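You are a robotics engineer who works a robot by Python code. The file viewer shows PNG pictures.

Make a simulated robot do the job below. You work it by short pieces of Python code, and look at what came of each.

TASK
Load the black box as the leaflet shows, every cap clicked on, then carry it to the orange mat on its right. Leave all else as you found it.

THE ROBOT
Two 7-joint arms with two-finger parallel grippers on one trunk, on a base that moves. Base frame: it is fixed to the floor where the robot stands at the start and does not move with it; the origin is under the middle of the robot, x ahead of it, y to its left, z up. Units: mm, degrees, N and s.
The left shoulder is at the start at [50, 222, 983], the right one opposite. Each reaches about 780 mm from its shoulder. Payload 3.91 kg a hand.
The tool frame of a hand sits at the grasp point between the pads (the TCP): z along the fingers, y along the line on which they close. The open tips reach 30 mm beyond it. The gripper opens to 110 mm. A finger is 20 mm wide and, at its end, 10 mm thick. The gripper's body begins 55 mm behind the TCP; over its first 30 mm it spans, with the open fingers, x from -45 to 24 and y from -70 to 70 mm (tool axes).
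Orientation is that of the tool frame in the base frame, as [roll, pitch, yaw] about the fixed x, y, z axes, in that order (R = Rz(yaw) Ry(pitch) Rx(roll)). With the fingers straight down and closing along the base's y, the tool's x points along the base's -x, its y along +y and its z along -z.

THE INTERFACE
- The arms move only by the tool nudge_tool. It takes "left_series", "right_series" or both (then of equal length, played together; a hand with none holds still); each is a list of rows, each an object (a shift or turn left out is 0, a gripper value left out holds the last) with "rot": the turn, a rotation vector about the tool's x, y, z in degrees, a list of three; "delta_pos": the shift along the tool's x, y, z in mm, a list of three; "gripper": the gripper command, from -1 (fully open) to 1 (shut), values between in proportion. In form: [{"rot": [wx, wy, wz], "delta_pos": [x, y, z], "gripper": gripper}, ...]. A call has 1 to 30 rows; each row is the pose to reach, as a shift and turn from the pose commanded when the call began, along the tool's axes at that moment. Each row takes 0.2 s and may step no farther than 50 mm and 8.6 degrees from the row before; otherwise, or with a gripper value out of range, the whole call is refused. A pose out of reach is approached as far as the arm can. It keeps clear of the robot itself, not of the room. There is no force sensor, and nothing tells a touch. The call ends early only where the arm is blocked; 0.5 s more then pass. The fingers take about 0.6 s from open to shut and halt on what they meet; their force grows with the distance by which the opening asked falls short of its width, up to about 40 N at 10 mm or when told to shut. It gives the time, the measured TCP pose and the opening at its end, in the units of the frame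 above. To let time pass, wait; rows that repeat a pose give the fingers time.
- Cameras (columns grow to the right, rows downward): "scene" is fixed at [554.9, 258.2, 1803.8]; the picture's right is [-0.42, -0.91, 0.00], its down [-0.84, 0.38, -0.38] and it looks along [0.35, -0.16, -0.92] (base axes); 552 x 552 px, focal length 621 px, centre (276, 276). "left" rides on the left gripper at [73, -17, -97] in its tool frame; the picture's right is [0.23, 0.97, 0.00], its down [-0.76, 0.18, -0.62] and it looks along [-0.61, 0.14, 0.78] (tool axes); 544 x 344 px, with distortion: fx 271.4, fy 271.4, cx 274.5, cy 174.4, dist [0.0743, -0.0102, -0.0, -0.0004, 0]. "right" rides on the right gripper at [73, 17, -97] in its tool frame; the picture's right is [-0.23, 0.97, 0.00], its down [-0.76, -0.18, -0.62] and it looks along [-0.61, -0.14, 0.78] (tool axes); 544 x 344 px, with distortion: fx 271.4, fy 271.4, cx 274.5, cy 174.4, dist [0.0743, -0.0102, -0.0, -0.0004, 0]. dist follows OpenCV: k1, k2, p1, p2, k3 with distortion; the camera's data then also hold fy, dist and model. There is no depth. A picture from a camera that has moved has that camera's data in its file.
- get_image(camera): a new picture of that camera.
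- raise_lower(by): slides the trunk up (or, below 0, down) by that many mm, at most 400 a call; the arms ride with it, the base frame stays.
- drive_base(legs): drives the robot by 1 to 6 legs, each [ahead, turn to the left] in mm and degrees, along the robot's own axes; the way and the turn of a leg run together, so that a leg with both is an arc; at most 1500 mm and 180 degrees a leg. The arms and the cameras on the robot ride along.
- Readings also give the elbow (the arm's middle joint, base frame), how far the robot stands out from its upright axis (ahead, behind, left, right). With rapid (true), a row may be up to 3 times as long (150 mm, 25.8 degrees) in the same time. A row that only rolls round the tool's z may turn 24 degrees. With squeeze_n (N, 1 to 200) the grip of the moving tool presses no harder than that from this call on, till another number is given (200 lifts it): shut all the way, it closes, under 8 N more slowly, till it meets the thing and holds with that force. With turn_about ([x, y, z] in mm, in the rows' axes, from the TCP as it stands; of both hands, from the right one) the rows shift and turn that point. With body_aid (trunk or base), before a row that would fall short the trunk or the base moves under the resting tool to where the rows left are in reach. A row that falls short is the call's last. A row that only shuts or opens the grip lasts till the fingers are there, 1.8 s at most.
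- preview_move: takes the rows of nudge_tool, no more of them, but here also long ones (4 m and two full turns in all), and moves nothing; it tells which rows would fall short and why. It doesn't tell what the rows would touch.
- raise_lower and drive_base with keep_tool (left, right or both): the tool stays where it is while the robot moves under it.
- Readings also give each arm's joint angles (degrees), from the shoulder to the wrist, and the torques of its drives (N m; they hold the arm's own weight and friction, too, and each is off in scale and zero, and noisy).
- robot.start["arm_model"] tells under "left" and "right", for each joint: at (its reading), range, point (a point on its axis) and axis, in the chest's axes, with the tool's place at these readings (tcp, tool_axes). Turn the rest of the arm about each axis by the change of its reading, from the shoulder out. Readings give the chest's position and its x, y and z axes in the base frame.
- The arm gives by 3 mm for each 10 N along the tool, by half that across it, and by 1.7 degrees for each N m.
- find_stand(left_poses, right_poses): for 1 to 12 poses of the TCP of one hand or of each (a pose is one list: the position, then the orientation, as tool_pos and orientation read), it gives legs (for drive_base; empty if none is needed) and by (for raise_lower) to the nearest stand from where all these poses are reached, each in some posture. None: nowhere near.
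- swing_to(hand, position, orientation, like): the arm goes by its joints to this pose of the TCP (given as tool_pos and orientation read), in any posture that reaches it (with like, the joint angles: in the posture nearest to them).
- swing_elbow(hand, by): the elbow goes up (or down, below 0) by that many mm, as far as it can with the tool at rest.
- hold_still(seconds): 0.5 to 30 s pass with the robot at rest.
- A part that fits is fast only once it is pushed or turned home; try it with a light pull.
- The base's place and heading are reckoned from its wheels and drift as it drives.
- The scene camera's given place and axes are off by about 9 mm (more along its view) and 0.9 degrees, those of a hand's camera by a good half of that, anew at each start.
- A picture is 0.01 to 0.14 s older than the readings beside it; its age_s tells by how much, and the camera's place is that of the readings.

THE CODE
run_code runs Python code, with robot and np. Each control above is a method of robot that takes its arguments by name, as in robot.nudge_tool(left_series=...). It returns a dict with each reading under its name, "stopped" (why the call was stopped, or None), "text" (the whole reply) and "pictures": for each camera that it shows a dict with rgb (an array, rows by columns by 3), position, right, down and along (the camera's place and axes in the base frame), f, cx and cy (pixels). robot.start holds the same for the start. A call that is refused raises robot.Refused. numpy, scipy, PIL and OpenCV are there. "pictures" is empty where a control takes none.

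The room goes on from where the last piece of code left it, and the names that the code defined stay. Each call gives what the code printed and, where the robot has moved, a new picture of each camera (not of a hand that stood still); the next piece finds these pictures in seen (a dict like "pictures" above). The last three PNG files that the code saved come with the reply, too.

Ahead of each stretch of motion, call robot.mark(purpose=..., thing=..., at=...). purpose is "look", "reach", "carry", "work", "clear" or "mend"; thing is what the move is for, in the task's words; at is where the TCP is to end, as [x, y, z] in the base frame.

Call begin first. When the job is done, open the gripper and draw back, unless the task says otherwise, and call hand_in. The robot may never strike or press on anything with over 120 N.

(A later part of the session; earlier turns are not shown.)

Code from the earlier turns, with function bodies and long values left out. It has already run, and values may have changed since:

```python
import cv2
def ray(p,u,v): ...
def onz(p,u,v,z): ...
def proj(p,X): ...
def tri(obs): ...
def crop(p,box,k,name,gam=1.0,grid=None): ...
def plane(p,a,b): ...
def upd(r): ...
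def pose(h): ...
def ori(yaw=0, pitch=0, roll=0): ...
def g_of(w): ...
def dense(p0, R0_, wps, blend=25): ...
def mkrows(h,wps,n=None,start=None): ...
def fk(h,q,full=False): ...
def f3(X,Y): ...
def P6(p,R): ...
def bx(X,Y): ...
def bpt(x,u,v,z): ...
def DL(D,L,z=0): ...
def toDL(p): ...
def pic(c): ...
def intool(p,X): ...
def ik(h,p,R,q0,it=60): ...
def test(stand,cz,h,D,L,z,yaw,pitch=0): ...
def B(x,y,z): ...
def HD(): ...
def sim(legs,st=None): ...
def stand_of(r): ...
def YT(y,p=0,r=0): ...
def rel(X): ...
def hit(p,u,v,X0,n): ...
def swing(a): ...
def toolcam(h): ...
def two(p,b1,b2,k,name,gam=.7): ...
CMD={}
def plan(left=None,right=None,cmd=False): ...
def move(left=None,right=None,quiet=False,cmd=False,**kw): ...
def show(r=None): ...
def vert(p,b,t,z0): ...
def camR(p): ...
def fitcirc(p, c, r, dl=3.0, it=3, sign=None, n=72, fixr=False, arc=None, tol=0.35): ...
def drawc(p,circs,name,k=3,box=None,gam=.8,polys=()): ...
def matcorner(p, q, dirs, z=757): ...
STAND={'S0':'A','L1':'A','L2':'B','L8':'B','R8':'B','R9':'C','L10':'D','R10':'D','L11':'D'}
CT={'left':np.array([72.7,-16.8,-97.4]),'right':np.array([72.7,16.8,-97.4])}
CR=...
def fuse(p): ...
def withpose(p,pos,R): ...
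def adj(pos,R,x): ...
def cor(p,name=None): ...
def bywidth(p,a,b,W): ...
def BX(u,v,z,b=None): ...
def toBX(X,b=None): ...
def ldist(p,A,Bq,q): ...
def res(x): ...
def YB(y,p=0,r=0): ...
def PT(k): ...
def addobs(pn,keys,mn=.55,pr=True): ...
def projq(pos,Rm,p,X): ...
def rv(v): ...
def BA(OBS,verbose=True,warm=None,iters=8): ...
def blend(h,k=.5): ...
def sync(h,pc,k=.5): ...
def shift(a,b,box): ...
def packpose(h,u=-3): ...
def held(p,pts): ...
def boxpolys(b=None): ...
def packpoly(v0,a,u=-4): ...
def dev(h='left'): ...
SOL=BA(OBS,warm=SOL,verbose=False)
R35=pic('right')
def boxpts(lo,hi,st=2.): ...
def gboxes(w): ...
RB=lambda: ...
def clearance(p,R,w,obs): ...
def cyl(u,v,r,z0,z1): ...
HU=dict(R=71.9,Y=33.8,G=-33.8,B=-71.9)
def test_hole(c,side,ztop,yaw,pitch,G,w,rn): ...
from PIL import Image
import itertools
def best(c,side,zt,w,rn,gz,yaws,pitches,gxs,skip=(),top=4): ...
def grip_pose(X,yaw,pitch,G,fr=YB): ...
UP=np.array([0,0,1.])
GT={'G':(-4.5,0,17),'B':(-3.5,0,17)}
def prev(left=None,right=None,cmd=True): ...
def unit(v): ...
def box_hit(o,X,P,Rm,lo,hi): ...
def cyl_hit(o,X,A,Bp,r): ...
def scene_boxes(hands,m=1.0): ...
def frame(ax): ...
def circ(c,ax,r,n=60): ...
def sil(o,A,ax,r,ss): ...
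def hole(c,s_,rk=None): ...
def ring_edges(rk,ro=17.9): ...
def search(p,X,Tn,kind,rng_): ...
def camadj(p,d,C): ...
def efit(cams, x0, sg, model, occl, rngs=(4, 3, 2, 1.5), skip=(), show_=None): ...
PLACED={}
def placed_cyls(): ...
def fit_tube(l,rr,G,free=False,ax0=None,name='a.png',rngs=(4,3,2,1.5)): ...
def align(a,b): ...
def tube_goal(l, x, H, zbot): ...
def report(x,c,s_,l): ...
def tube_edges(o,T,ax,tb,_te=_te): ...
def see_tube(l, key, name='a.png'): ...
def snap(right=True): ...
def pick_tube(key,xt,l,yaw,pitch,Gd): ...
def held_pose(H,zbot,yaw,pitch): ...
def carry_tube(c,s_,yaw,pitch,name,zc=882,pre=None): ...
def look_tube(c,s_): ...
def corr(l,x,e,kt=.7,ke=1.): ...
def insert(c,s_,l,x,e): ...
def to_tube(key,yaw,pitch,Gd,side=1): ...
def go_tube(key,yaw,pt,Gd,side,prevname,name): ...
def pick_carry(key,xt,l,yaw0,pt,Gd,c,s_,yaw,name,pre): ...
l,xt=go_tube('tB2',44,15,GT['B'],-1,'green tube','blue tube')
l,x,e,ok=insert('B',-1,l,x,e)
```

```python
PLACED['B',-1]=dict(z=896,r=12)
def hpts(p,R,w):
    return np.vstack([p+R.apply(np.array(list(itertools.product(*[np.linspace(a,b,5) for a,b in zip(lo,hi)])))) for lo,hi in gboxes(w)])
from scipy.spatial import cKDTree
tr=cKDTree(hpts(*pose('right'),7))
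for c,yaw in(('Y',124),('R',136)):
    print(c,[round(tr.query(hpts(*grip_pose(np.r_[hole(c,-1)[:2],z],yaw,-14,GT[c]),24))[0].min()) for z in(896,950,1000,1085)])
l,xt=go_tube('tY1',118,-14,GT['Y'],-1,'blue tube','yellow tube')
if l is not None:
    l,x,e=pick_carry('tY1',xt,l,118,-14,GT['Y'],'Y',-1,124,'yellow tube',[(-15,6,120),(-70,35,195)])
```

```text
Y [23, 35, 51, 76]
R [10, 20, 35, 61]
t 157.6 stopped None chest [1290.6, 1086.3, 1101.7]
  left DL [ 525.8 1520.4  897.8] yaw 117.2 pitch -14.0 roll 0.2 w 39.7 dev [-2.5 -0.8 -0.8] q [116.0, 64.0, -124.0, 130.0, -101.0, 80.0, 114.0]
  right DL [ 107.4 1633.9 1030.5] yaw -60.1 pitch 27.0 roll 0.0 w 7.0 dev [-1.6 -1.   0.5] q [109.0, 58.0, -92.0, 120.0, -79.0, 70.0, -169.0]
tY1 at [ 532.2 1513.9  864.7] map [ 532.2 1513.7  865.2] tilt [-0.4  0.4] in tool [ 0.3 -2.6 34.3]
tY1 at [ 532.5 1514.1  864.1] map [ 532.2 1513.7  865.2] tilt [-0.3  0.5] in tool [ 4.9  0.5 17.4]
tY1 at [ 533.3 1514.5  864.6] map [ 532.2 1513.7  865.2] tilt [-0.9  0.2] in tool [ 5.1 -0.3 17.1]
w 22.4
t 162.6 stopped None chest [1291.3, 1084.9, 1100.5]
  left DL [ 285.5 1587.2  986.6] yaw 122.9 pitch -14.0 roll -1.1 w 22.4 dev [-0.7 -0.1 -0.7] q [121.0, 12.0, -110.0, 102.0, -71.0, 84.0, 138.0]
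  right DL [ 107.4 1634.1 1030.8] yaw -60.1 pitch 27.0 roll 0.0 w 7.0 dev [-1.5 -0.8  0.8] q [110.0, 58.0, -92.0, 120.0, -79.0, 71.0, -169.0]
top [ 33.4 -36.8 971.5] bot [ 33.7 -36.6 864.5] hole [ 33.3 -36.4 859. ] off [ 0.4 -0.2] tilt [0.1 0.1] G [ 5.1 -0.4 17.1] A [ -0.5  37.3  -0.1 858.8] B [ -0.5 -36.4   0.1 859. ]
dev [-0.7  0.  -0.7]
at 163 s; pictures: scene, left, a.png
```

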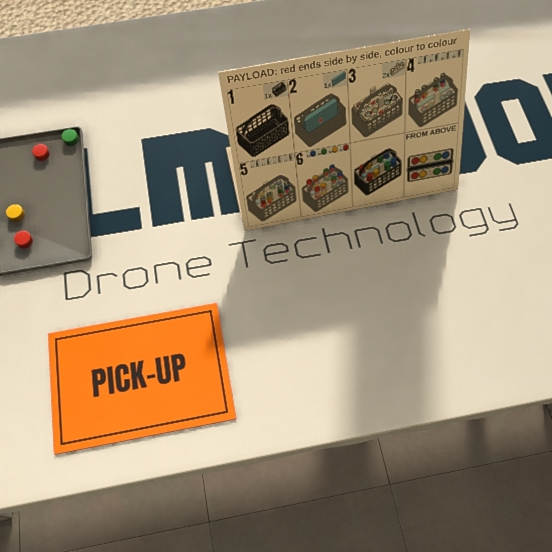

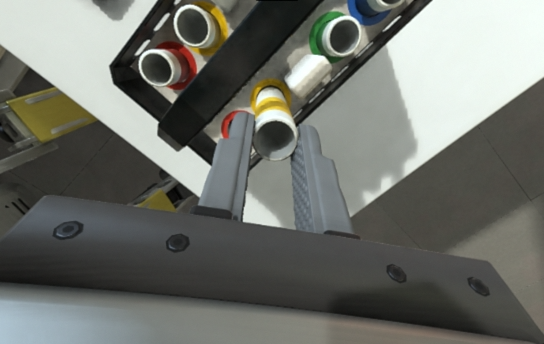

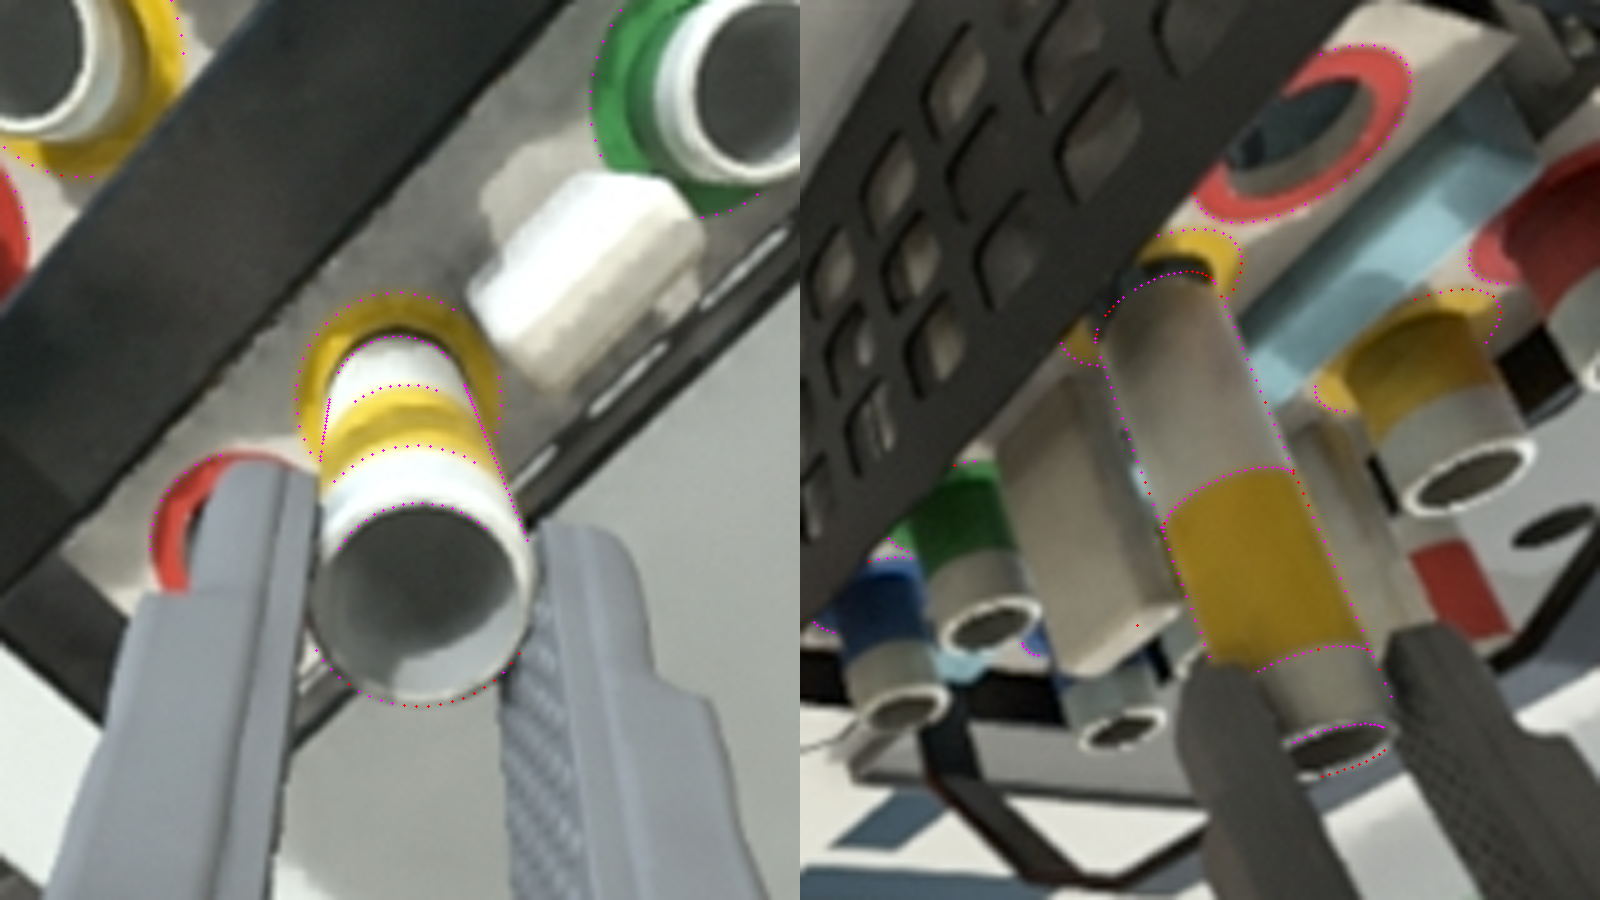

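```python
def insert(c,s_,l,x,e,right=None):
    n='A' if s_>0 else 'B'
    p,R=corr(l,x,e);h=x['bot'][2]-x[n][3]
    move([dict(p=p-(h-3.5)*UP,R=R,n=1),dict(p=p-(h+10)*UP,v=7)],cmd=True,quiet=True)
    l,x,e=look_tube(c,s_);h=x['bot'][2]-x[n][3]
    if h>-6 or dev()[2]>3.5: print('CAUGHT?',h);return l,x,e,False
    p,R=corr(l,x,e,.6,.7)
    move([dict(p=p-(h+55)*UP,R=R,v=16),dict(p=p-(h+70.5)*UP,v=6)],right,cmd=True,quiet=True)
    l,x,e=look_tube(c,s_);print('top over rack',round(x['T'][2]-x[n][3],1))
    return l,x,e,x['T'][2]-x[n][3]<40
wr=[dict(p=BX(75,-262,1015),R=YB(-61,29))]
t=robot.preview_move(**plan(None,wr,True))['text'];print(t[:200])
tr=cKDTree(hpts(wr[0]['p'],wr[0]['R'],7))
for c,yaw in(('Y',124),('R',136)):
    print(c,[round(tr.query(hpts(*grip_pose(np.r_[hole(c,-1)[:2],z],yaw,pt,GT[c]),24))[0].min()) for z,pt in((896,-14),(896,-20),(950,-14),(1000,-14))])
pp,RR=wr[-1]['p'],wr[-1]['R'];q=withpose(R35,pp+RR.apply(CT['right']),RR*CR['right'])
print([[proj(q,BX(HU[c],37.5*side,885))[0].round().tolist() for c in 'RB'] for side in(1,-1)])
```

```text
every row is in reach
Y [63, 50, 64, 73]
R [54, 40, 54, 63]
[[[562.0, 52.0], [433.0, 135.0]], [[503.0, 41.0], [389.0, 132.0]]]
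at 163 s; pictures: scene
```

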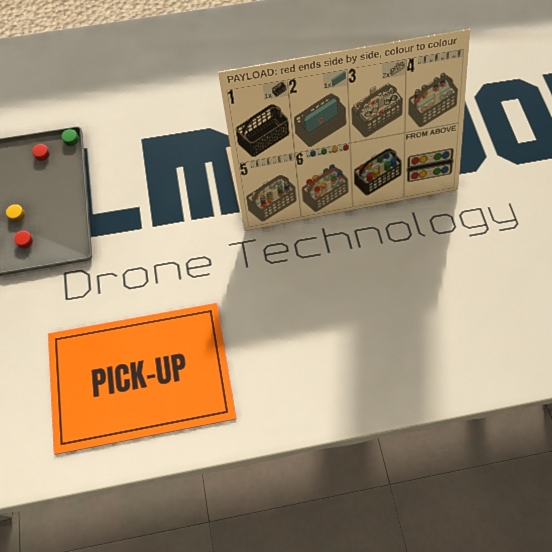

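```python
A_=hpts(*pose('right'),7);B_=hpts(*grip_pose(np.r_[hole('R',-1)[:2],896],136,-14,GT['R']),24);d,i=cKDTree(A_).query(B_);j=d.argmin();print(np.round(toBX(B_[j])),np.round(toBX(A_[i[j]])))
for u,v,z,yaw,pt in((110,-265,1015,-60,29),(120,-270,1010,-60,29),(105,-265,1030,-58,27),(130,-275,1020,-60,28)):
    wr=[dict(p=BX(u,v,z),R=YB(yaw,pt))]
    print(u,v,z,yaw,robot.preview_move(**plan(None,wr,True))['text'][:60])
    tr=cKDTree(hpts(wr[0]['p'],wr[0]['R'],7))
    print([round(tr.query(hpts(*grip_pose(np.r_[hole('R',-1)[:2],z],136,pt,GT['R']),24))[0].min()) for z,pt in((896,-14),(896,-20),(950,-14),(1000,-14))])
    pp,RR=wr[-1]['p'],wr[-1]['R'];q=withpose(R35,pp+RR.apply(CT['right']),RR*CR['right'])
    print([[proj(q,BX(HU[c],37.5*side,895))[0].round().tolist() for c in 'RB'] for side in(1,-1)])
```

```text
[ 110. -146. 1106.] [ 107. -154. 1100.]
110 -265 1015 -60 every row is in reach
[61, 39, 74, 86]
[[[520.0, 91.0], [414.0, 155.0]], [[466.0, 83.0], [373.0, 152.0]]]
120 -270 1010 -60 right hand would fall short: row 2 (row 2: joint 7 at its en
[72, 48, 84, 98]
[[[515.0, 101.0], [412.0, 161.0]], [[462.0, 94.0], [372.0, 159.0]]]
105 -265 1030 -58 right hand would fall short: row 2 (row 2: joint 7 at its en
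[56, 35, 68, 79]
[[[507.0, 91.0], [406.0, 155.0]], [[457.0, 80.0], [367.0, 151.0]]]
130 -275 1020 -60 right hand would fall short: row 2 (row 2: joint 7 at its en
[77, 54, 90, 103]
[[[504.0, 104.0], [409.0, 162.0]], [[454.0, 97.0], [370.0, 159.0]]]
at 163 s; pictures: scene
```

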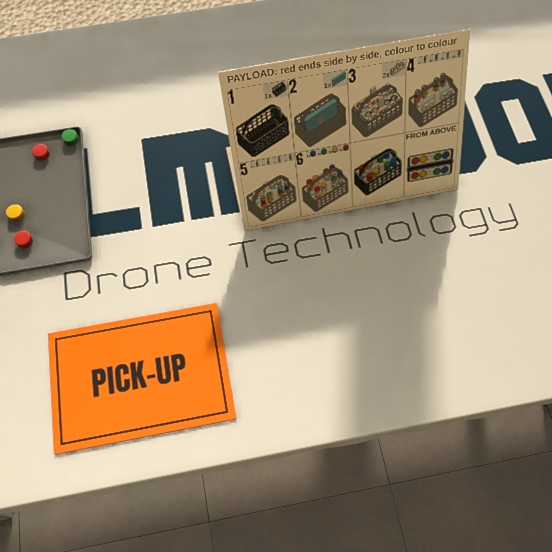

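```python
wr=[dict(p=BX(112,-266,1012),R=YB(-61,28))]
t=robot.preview_move(**plan(None,wr,True))['text'];print(t[:100])
if t.startswith('every'):
    l,x,e,ok=insert('Y',-1,l,x,e,wr);print(ok);show()
```

```text
right hand would fall short: row 2 (row 2: joint 7 at its end (1 is at the shoulder); short by 6.0 m
at 163 s; pictures: scene
```

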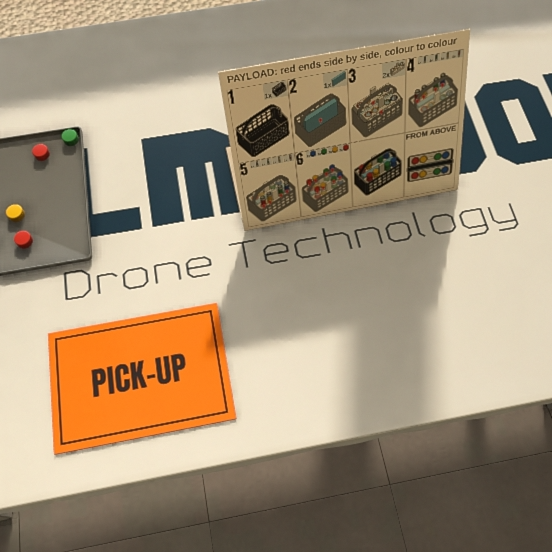

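```python
wr=[dict(p=BX(120,-262,1010),R=YB(-66,31))]
t=robot.preview_move(**plan(None,wr,True))['text'];print(t[:100])
pp,RR=wr[-1]['p'],wr[-1]['R'];q=withpose(R35,pp+RR.apply(CT['right']),RR*CR['right'])
print([[proj(q,BX(HU[c],37.5*side,895))[0].round().tolist() for c in 'RB'] for side in(1,-1)])
tr=cKDTree(hpts(pp,RR,7));print([round(tr.query(hpts(*grip_pose(np.r_[hole('R',-1)[:2],z],136,pt,GT['R']),24))[0].min()) for z,pt in((896,-14),(896,-20),(950,-14),(1000,-14))])
if t.startswith('every'):
    l,x,e,ok=insert('Y',-1,l,x,e,wr);print(ok);show()
```

```text
every row is in reach
[[[548.0, 72.0], [433.0, 144.0]], [[484.0, 69.0], [388.0, 144.0]]]
[62, 38, 74, 89]
top [ 33.  -35.3 956.9] bot [ 32.7 -35.3 849.9] hole [ 33.3 -36.  858.6] off [-0.6  0.7] tilt [-0.1 -0.2] G [ 5.2 -0.4 16.9] A [ -0.3  37.4  -0.1 858.7] B [ -0.5 -36.   -0.1 858.6]
dev [0.2 0.4 0.2]
top [ 33.6 -36.1 895.8] bot [ 34.9 -36.8 788.8] hole [ 33.4 -36.2 858.8] off [ 0.7 -0.2] tilt [-0.1  0.7] G [ 5.  -0.3 17.5] A [  0.2  37.1  -0.4 858.8] B [ -0.4 -36.2  -0.  858.8]
dev [0.  1.3 1.2]
top over rack 37.0
True
t 165.3 stopped None chest [1291.5, 1085.2, 1100.6]
  left DL [ 285.8 1588.7  911.3] yaw 123.1 pitch -14.4 roll -0.8 w 22.4 dev [-0.3  1.3  1.2] q [114.0, 9.0, -116.0, 104.0, -79.0, 76.0, 143.0]
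  right DL [  67.5 1670.6 1010.1] yaw -67.0 pitch 31.0 roll -0.2 w 7.0 dev [-0.   0.   0.1] q [107.0, 72.0, -93.0, 129.0, -84.0, 67.0, -167.0]
at 165 s; pictures: scene, right, left, a.png
```

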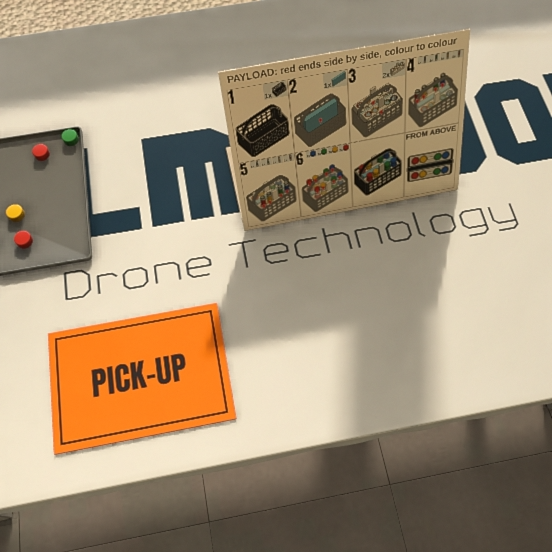

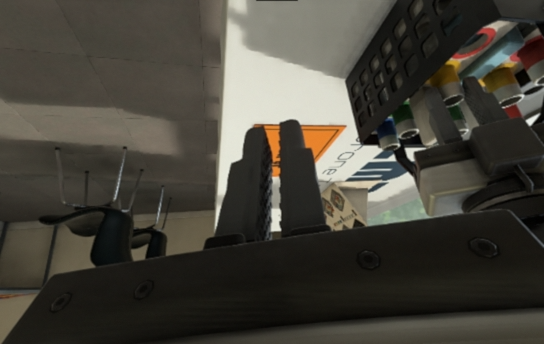

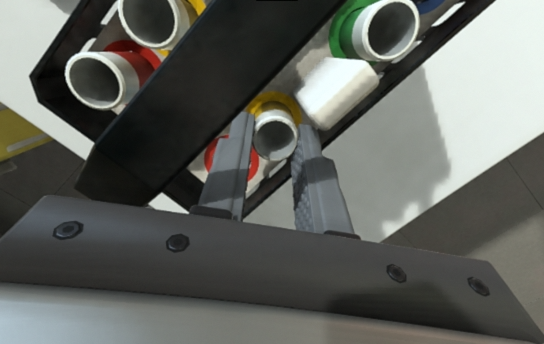

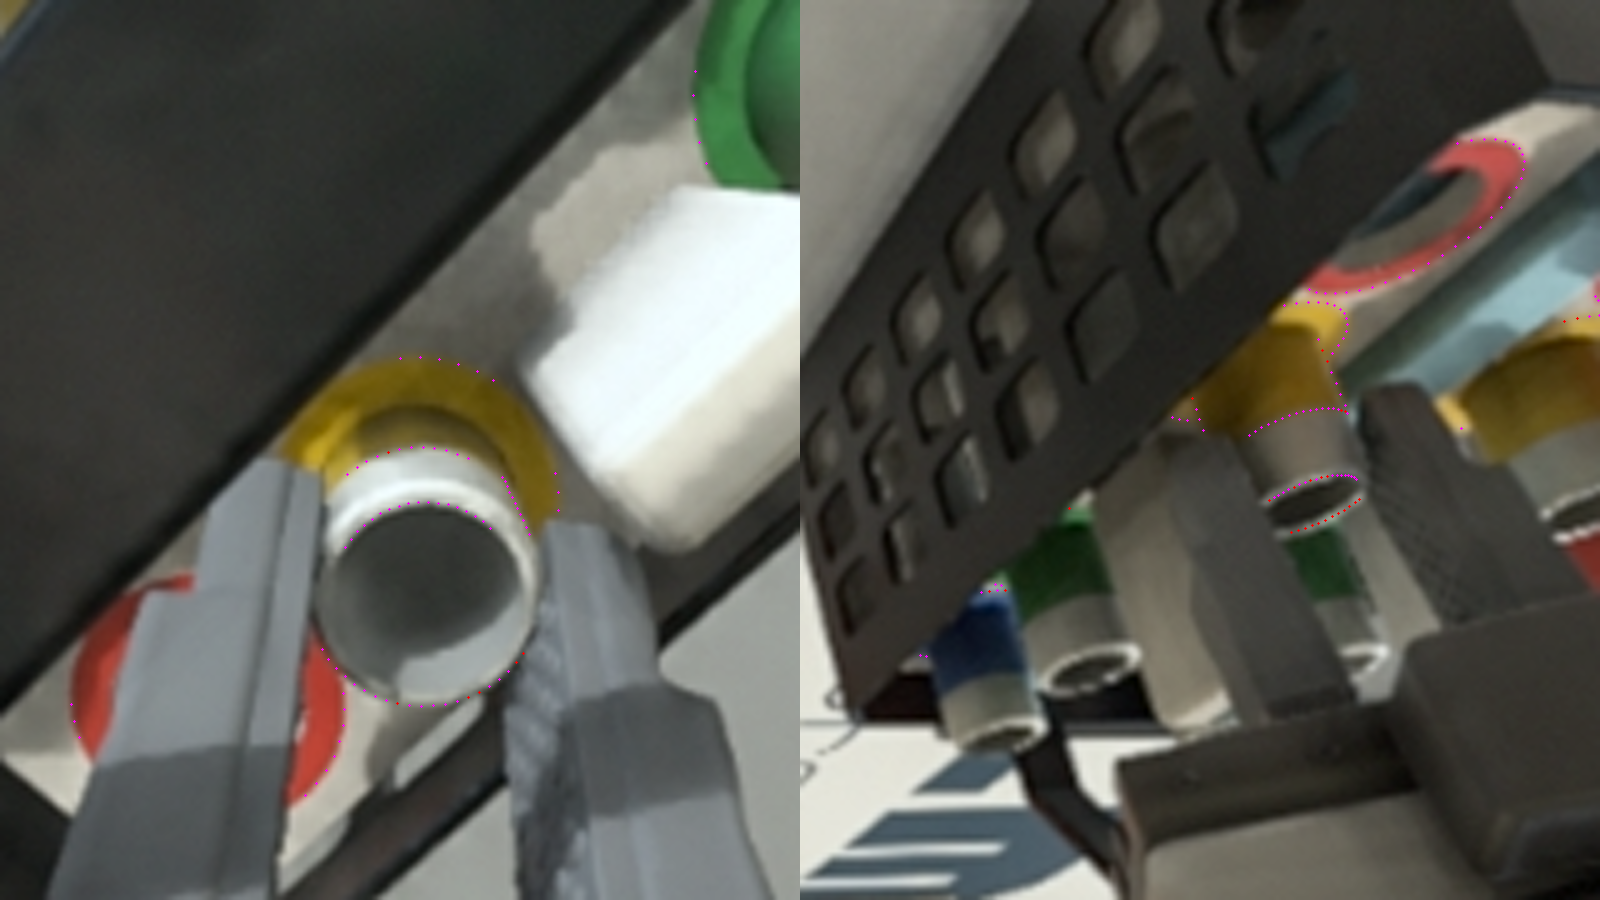

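```python
PLACED['Y',-1]=dict(z=896,r=12)
l,xt=go_tube('tR1',134,-14,GT['R'],-1,'yellow tube','red tube')
if l is not None:
    Lcap=l
    l,x,e=pick_carry('tR1',xt,l,134,-14,GT['R'],'R',-1,134,'red tube',[(-15,16,120),(-70,75,195)])
```

```text
t 169.0 stopped None chest [1291.4, 1084.6, 1101.2]
  left DL [ 527.8 1472.2  899.1] yaw 133.1 pitch -13.9 roll -0.2 w 40.6 dev [ 1.5 -0.   0.3] q [116.0, 58.0, -125.0, 116.0, -96.0, 80.0, 121.0]
  right DL [  67.5 1670.2 1010.3] yaw -67.0 pitch 31.0 roll -0.2 w 7.0 dev [-0.  -0.4  0.3] q [107.0, 72.0, -93.0, 129.0, -84.0, 67.0, -167.0]
tR1 at [ 531.9 1468.4  864.7] map [ 531.4 1466.8  865.2] tilt [-0.5  0.4] in tool [-2.9 -0.1 34.1]
tR1 at [ 531.7 1466.7  864.3] map [ 531.4 1466.8  865.2] tilt [-0.4  0.4] in tool [ 3.4 -1.3 17.8]
tR1 at [ 530.9 1465.6  864.7] map [ 531.4 1466.8  865.2] tilt [0.4 0.6] in tool [ 3.4 -0.2 17.5]
w 22.8
t 174.7 stopped None chest [1290.1, 1084.8, 1099.3]
  left DL [ 287.3 1623.1  987. ] yaw 133.1 pitch -14.6 roll 0.4 w 22.8 dev [-0.  -0.9 -1.1] q [124.0, 9.0, -110.0, 106.0, -67.0, 82.0, 153.0]
  right DL [  67.5 1670.2 1010.3] yaw -67.2 pitch 31.0 roll -0.3 w 7.0 dev [-0.  -0.4  0.3] q [107.0, 72.0, -93.0, 129.0, -84.0, 67.0, -167.0]
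top [ 71.4 -35.2 971.1] bot [ 71.5 -34.7 864.1] hole [ 70.8 -35.4 858.3] off [0.7 0.7] tilt [0.3 0. ] G [ 3.5 -0.2 17.2] A [ -0.4  37.5  -0.2 858.6] B [ -1.1 -35.4   0.  858.3]
dev [-0.2 -0.9 -1.1]
at 175 s; pictures: scene, left, a.png
```

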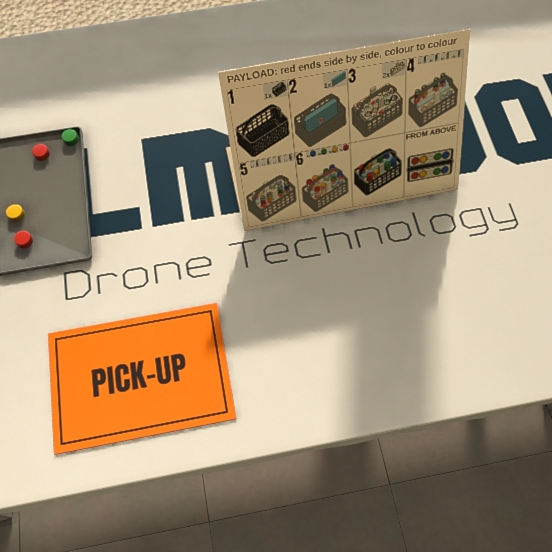

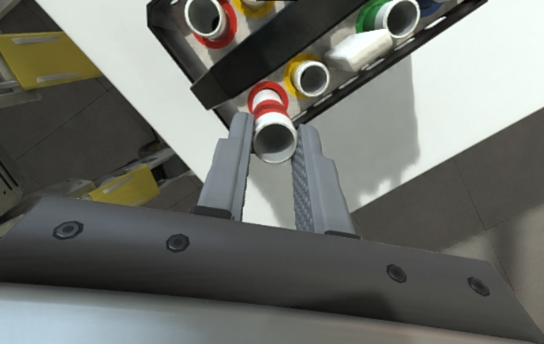

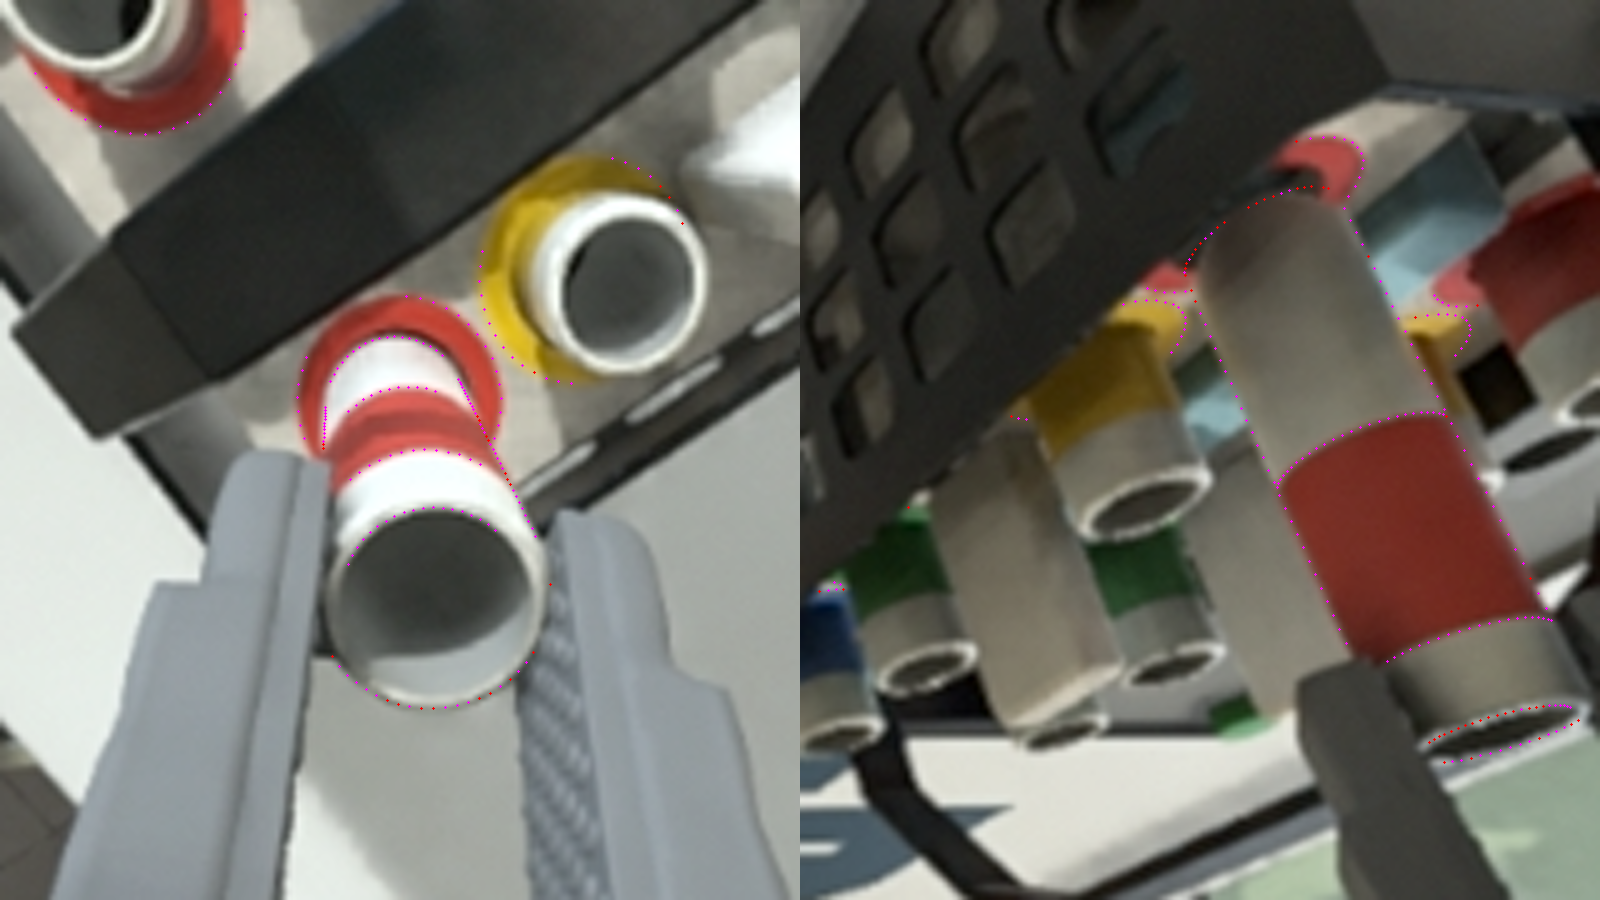

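```python
l,x,e,ok=insert('R',-1,l,x,e);print(ok);show()
```

```text
top [ 70.5 -37.1 955. ] bot [ 70.3 -37.1 848. ] hole [ 70.1 -36.4 858.4] off [ 0.2 -0.7] tilt [-0.  -0.1] G [ 3.4 -0.1 17.3] A [ -1.   36.6  -0.2 858.6] B [ -1.8 -36.4   0.  858.4]
dev [-0.9 -0.1 -1.7]
top [ 71.7 -35.2 895.5] bot [ 72.6 -38.4 788.6] hole [ 70.9 -36.2 858.3] off [ 1.1 -0.1] tilt [-1.5  0.9] G [ 3.3 -0.  17.7] A [ -0.2  36.8  -0.2 858.7] B [ -1.  -36.   -0.1 858.3]
dev [ 0.6  0.2 -0.5]
top over rack 37.2
True
t 177.4 stopped None chest [1290.0, 1084.8, 1099.3]
  left DL [ 288.  1623.5  911.8] yaw 133.2 pitch -14.5 roll 1.0 w 22.8 dev [ 0.5  0.3 -0.5] q [117.0, 6.0, -117.0, 109.0, -76.0, 74.0, 159.0]
  right DL [  67.5 1670.1 1010.3] yaw -67.2 pitch 31.0 roll -0.3 w 7.0 dev [-0.  -0.5  0.3] q [107.0, 72.0, -93.0, 129.0, -84.0, 67.0, -167.0]
at 177 s; pictures: scene, left, a.png
```

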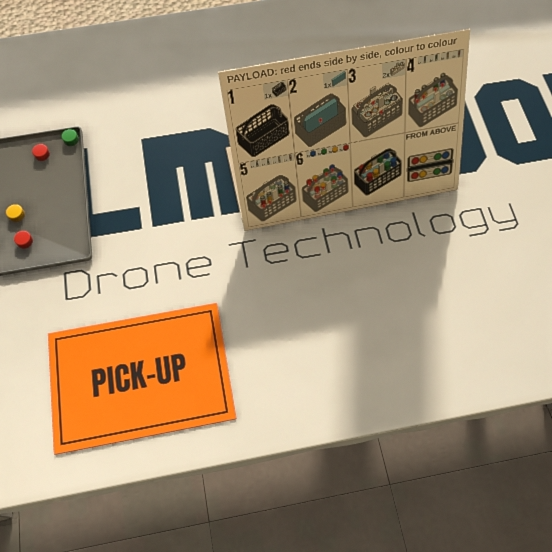

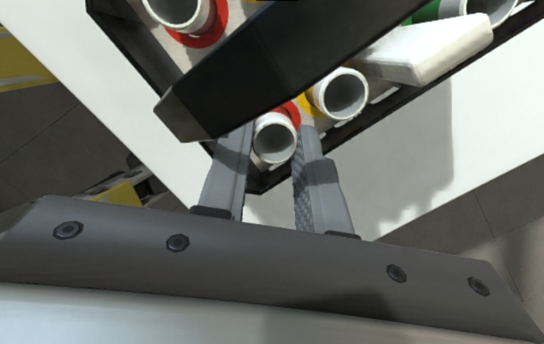

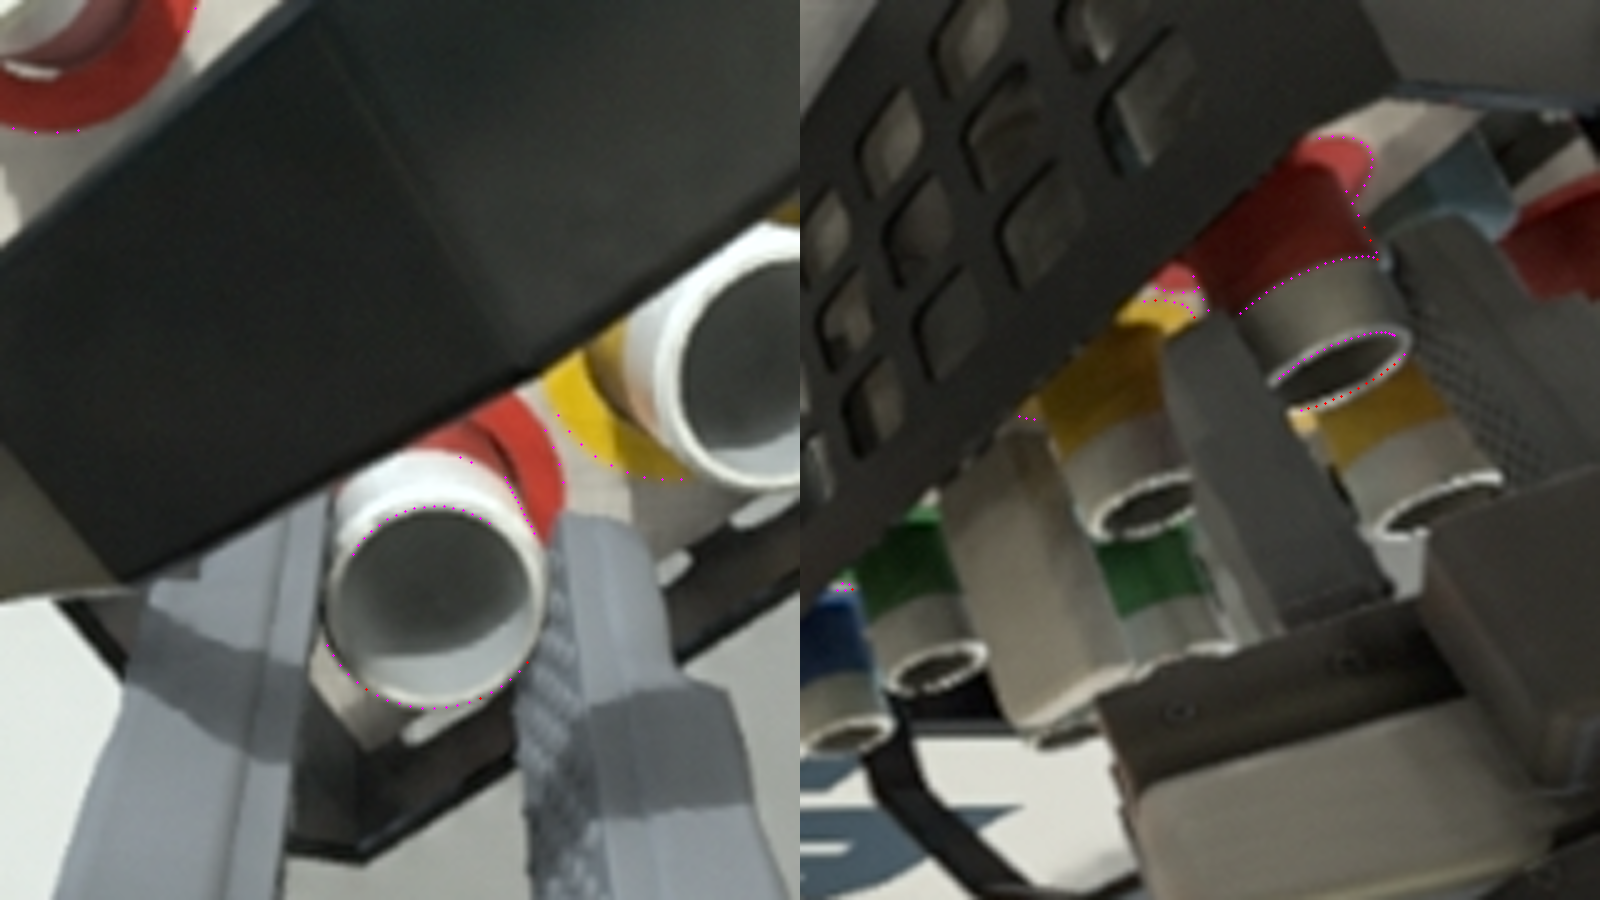

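```python
PLACED['R',-1]=dict(z=896,r=12)
S46=pic('scene');s=cor(S46,'S46')
for k,q in(('cR1',(23,239)),('cY1',(15,212)),('cG1',(70,137)),('cR2',(40,152))):
    f=fitcirc(s,onz(s,*q,768.5),14.7,dl=5,fixr=True,tol=.7);print(k,toDL(onz(s,*q,768.5)),toDL(f[0]) if f else None,f[2:] if f else None,toDL(PT(k)) if k in SOL else '')
print({k:SOL[k] for k in SOL if k.startswith(('z','rad'))})
for c,s_,sg_,yaws in(('G',1,1,(118,122,126,130)),('B',1,1,(130,136,142)),('Y',1,-1,(62,58,54,50)),('R',1,-1,(50,44,38))):
    best(c,s_,899,33,12 if c in'GY' else 14.7,22,yaws,[sg_*a for a in(12,16,20,24)],[-sg_*a for a in(2,3.5,5)],top=4)
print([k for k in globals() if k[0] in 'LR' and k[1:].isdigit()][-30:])
```

```text
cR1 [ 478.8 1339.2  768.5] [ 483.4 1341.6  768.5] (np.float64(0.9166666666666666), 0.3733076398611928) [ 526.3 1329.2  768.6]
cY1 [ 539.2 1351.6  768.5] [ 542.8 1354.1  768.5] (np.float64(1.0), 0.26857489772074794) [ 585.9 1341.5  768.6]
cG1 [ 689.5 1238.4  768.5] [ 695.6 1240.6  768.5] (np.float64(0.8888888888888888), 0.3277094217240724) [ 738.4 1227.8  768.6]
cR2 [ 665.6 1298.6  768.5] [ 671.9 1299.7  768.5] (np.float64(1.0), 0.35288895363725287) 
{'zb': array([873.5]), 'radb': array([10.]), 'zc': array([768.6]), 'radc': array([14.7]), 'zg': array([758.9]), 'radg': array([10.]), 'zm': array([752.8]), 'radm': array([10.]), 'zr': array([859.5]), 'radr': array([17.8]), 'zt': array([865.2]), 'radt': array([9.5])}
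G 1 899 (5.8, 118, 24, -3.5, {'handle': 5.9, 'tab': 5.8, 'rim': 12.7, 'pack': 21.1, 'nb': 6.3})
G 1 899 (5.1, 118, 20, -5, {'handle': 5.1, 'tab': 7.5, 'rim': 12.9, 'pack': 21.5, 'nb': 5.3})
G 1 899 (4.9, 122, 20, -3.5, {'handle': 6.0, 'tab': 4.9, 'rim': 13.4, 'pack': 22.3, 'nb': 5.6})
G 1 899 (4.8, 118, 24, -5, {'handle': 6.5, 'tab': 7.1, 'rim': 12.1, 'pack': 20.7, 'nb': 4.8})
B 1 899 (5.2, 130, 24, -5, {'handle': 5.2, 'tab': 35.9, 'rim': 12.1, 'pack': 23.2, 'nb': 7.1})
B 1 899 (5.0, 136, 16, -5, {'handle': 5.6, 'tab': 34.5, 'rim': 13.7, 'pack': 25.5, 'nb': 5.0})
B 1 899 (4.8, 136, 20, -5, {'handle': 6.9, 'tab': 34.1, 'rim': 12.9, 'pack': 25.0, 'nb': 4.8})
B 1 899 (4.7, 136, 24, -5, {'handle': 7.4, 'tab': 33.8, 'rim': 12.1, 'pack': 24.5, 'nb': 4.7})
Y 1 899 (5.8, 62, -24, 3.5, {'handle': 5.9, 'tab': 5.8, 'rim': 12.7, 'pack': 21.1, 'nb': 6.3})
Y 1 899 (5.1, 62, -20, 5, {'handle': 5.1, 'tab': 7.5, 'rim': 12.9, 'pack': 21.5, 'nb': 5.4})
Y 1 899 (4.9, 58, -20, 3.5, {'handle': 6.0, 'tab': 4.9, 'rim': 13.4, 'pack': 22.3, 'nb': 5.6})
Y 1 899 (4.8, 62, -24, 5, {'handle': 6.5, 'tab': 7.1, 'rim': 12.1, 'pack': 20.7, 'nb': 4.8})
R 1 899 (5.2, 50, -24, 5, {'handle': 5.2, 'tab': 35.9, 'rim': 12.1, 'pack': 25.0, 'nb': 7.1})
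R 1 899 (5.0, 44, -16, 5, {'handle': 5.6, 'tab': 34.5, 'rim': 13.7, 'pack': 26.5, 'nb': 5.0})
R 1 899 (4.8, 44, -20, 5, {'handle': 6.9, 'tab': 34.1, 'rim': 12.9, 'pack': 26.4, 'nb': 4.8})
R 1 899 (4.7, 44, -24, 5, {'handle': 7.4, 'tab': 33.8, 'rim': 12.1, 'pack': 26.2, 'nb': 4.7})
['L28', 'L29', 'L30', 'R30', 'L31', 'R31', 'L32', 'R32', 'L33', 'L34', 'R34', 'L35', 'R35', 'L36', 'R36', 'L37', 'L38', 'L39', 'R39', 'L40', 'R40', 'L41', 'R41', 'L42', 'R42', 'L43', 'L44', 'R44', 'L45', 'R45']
at 177 s; pictures: none, as the robot has not moved
```

```python
SOL['cR2']=np.array(DL(714.7,1287.0,0))[:2]
def rect(p,z,D0=450,D1=800,L0=1180,L1=1700,k=2.):
    Lg,Dg=np.meshgrid(np.arange(L1,L0,-1/k),np.arange(D1,D0,-1/k));o=np.array(DL(0,0,0));eD=np.array(DL(1,0,0))-o;eL=np.array(DL(0,1,0))-o
    X=o+Dg[...,None]*eD+Lg[...,None]*eL+z*UP;X=X.reshape(-1,3);uv=proj(p,X);uv[(X-p['position'])@p['along']<.45*np.linalg.norm(X-p['position'],axis=1)]=-9
    im=cv2.remap(p['rgb'],uv[:,0].reshape(Lg.shape).astype(np.float32),uv[:,1].reshape(Lg.shape).astype(np.float32),cv2.INTER_CUBIC)
    for D in range(450,801,50): cv2.line(im,(0,int((D1-D)*k)),(12,int((D1-D)*k)),(255,0,255),1);cv2.putText(im,str(D),(14,int((D1-D)*k)+4),0,.4,(255,0,255),1)
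    for L_ in range(1200,1701,50): cv2.line(im,(int((L1-L_)*k),0),(int((L1-L_)*k),12),(255,0,255),1);cv2.putText(im,str(L_),(int((L1-L_)*k)-14,24),0,.4,(255,0,255),1)
    return im
cand=[]
for n in [k for k in globals() if k[0] in 'LR' and k[1:].isdigit() and isinstance(globals()[k],dict) and 'tp' in globals()[k]]:
    try: p=cor(n)
    except Exception: continue
    pts=np.array([DL(D,L_,780) for D in(500,640,750) for L_ in(1250,1430,1640)]);uv=proj(p,pts);ok=((pts-p['position'])@p['along']>0)&(uv[:,0]>0)&(uv[:,0]<544)&(uv[:,1]>0)&(uv[:,1]<215)
    if ok.sum()>=4: cand.append((n,int(ok.sum()),STAND.get(n,'E'),toDL(p['position']).round().tolist()))
print(cand)
```

```text
[('L2', 9, 'B', [-129.0, 1079.0, 1279.0]), ('L8', 4, 'B', [-147.0, 1070.0, 1264.0]), ('R9', 6, 'C', [654.0, 1778.0, 1270.0]), ('L10', 4, 'D', [745.0, 1737.0, 1264.0]), ('R10', 6, 'D', [427.0, 1491.0, 1268.0]), ('L13', 6, 'E', [591.0, 1295.0, 1174.0]), ('L14', 6, 'E', [590.0, 1297.0, 1174.0]), ('R14', 5, 'E', [302.0, 1635.0, 1078.0]), ('L15', 6, 'E', [589.0, 1296.0, 1174.0]), ('L16', 6, 'E', [590.0, 1296.0, 1174.0]), ('R17', 5, 'E', [358.0, 1789.0, 1031.0]), ('R20', 5, 'E', [359.0, 1787.0, 1030.0]), ('R21', 5, 'E', [359.0, 1787.0, 1030.0]), ('L26', 5, 'E', [712.0, 1336.0, 1084.0]), ('R26', 5, 'E', [350.0, 1798.0, 1037.0]), ('L27', 4, 'E', [709.0, 1352.0, 1048.0]), ('L28', 4, 'E', [711.0, 1350.0, 1023.0]), ('L29', 4, 'E', [711.0, 1351.0, 1022.0]), ('R30', 5, 'E', [350.0, 1798.0, 1036.0]), ('R31', 5, 'E', [350.0, 1798.0, 1036.0]), ('R32', 5, 'E', [350.0, 1798.0, 1036.0]), ('R34', 5, 'E', [350.0, 1798.0, 1036.0]), ('R35', 5, 'E', [350.0, 1798.0, 1036.0]), ('R36', 6, 'E', [68.0, 1739.0, 1083.0]), ('R39', 6, 'E', [68.0, 1740.0, 1083.0]), ('R40', 6, 'E', [68.0, 1740.0, 1083.0]), ('R41', 6, 'E', [68.0, 1739.0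, 1083.0]), ('R42', 6, 'E', [68.0, 1740.0, 1083.0]), ('R44', 6, 'E', [68.0, 1740.0, 1083.0]), ('R45', 6, 'E', [68.0, 1740.0, 1083.0])]
at 177 s; pictures: none, as the robot has not moved
```

```python
Image.fromarray(np.vstack([rect(cor('L13'),786),rect(cor('R10'),786)])).save('a.png')
Image.fromarray(rect(cor('L13'),768)).save('b.png')
```

```text
at 177 s; pictures: a.png, b.png
```

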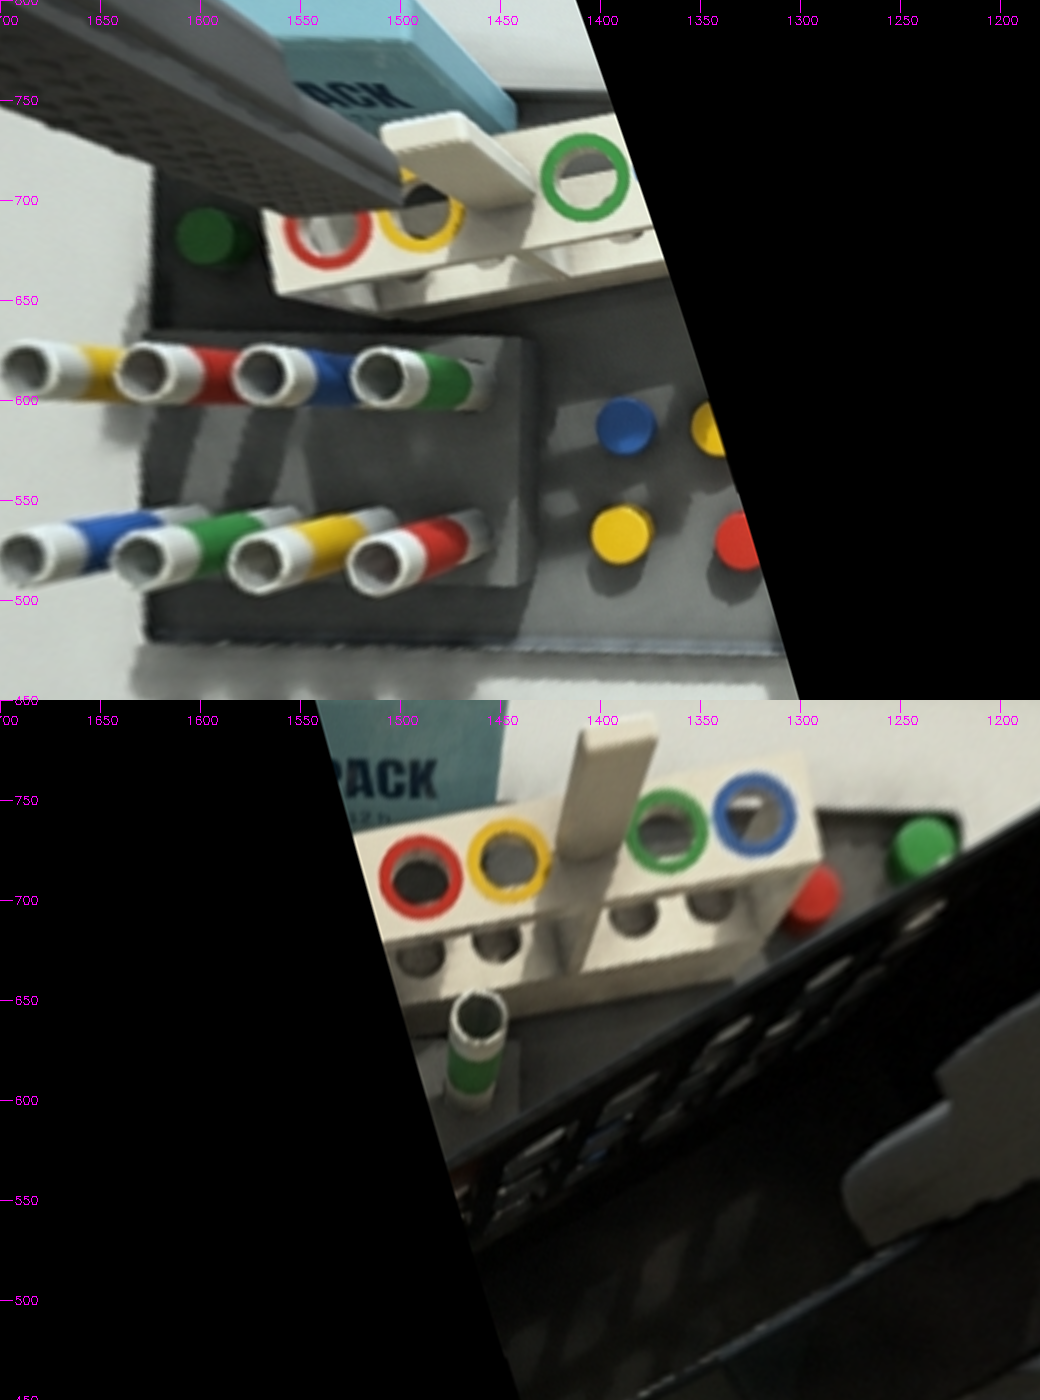

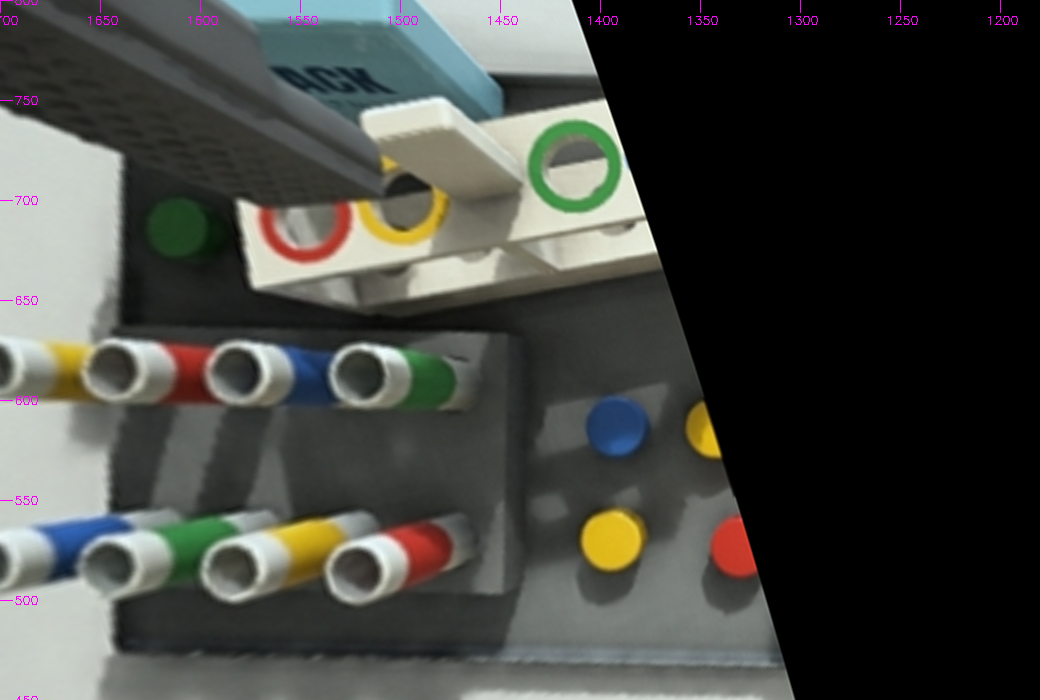

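```python
CP=dict(r=14.7,h=13.)
def cap_edges(o,C,ax,cp):
    out=[]
    X,E=circ(C,ax,cp['r'],72);out.append((X,np.cross(ax,E),(unit(o-X)*E).sum(1)<-.05,'ctop'));out.append((X,np.cross(ax,E),(unit(o-X)*E).sum(1)>.1,'cnear'))
    X,E=circ(C+cp['h']*ax,ax,cp['r'],72);out.append((X,np.cross(ax,E),(unit(o-X)*E).sum(1)>.03,'cbot'))
    X,E=sil(o,C,ax,cp['r'],np.linspace(2,cp['h']-2,6));out.append((X,np.tile(ax,(len(X),1)),np.ones(len(X),bool),'csil'))
    return out
LEFT_C=['cR1','cY1','cY2','cB1','cB2','cG2','cG1','cR2']
def see_cap(l,key,name='a.png',free=False,tilt=.3):
    x0=dict(C=PT(key),t=np.zeros(2),cp=np.array(list(CP.values())));sg=dict(C=[2,2,.7],t=tilt,cp=[.3,2] if free else .02)
    axf=lambda x:unit([x['t'][0]/57.3,x['t'][1]/57.3,-1])
    model=lambda x,i,o:cap_edges(o,x['C'],axf(x),dict(zip(CP,x['cp'])))
    x,sd,st=efit([l],x0,sg,model,lambda x:(scene_boxes([l]),[]),(5,3,2,1.5),show_=(PT(key),name));x['ax']=axf(x)
    print(key,'at',toDL(x['C']),'map',toDL(PT(key)),'tilt',x['t'].round(1),'in tool',intool(l,x['C']).round(1),x['cp'].round(1) if free else '',st if free else '');return x
def cap_G(pt,gx,depth=10.5):
    th=np.radians(abs(pt));return (-np.sign(pt)*gx,0,30-(depth-(10+gx)*np.sin(th))/np.cos(th))
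def go_cap(key,yaw,pt,Gd,side,prevname,name,wopen=33,via=()):
    c0,Rc=CMD['left'];p,R=grip_pose(PT(key),yaw,pt,Gd);u,v,z=toBX(c0)
    if side>0: w=[dict(p=c0+46*UP,v=26),dict(p=BX(u,v+50,978),v=36)]
    else: w=[dict(p=c0+40*UP,v=26),dict(p=BX(u,v,1008),v=40),dict(p=BX(u,-10,1012),v=40),dict(p=BX(u,80,1000),v=42)]
    w+=[dict(p=np.array(DL(*q)),v=44,av=8.2,R=YB(yaw,pt)) for q in via]
    w+=[dict(p=p+60*UP,R=R,w=44,v=44,av=8.2),dict(p=p+16*UP,v=24)]
    t=robot.preview_move(**plan(w+[dict(p=p)],None,True))['text']
    if not t.startswith('every'): print(t[:300]);return None,None
    robot.mark(purpose='clear',thing=prevname,at=[float(v) for v in c0+50*UP])
    if wopen: move([dict(w=wopen,n=2)],cmd=True,quiet=True)
    robot.mark(purpose='reach',thing=name,at=[float(v) for v in p])
    move(w,cmd=True);l,_=snap(False);return l,see_cap(l,key,free=True)
Gd=cap_G(-18,4);print(Gd,test_hole('Y',-1,899,121,-18,Gd,33,12))
l,xc=go_cap('cY2',121,-18,Gd,-1,'red tube','yellow cap',wopen=28)
```

```text
(np.int64(4), 0, np.float64(23.508522392758884)) {'handle': 5.1, 'tab': 6.3, 'rim': 15.0, 'pack': 23.9, 'nb': 5.6}
t 181.6 stopped None chest [1290.9, 1085.9, 1100.6]
  left DL [ 523.7 1404.2  806.2] yaw 120.4 pitch -18.1 roll -0.0 w 43.8 dev [-0.2  1.   0.5] q [99.0, 52.0, -125.0, 100.0, -109.0, 66.0, 108.0]
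  right DL [  67.4 1670.2 1010.3] yaw -67.2 pitch 31.0 roll -0.3 w 7.0 dev [-0.1 -0.4  0.3] q [107.0, 72.0, -93.0, 129.0, -84.0, 67.0, -167.0]
cY2 at [ 530.4 1393.3  768.5] map [ 529.5 1393.7  768.6] tilt [ 0.1 -0. ] in tool [-0.   0.8 38.9] [14.5 14. ] [{'cbot': (20, 0.1), 'cnear': (8, 0.38), 'csil': (12, 0.16), 'ctop': (40, 0.24)}]
at 182 s; pictures: scene, left, a.png
```

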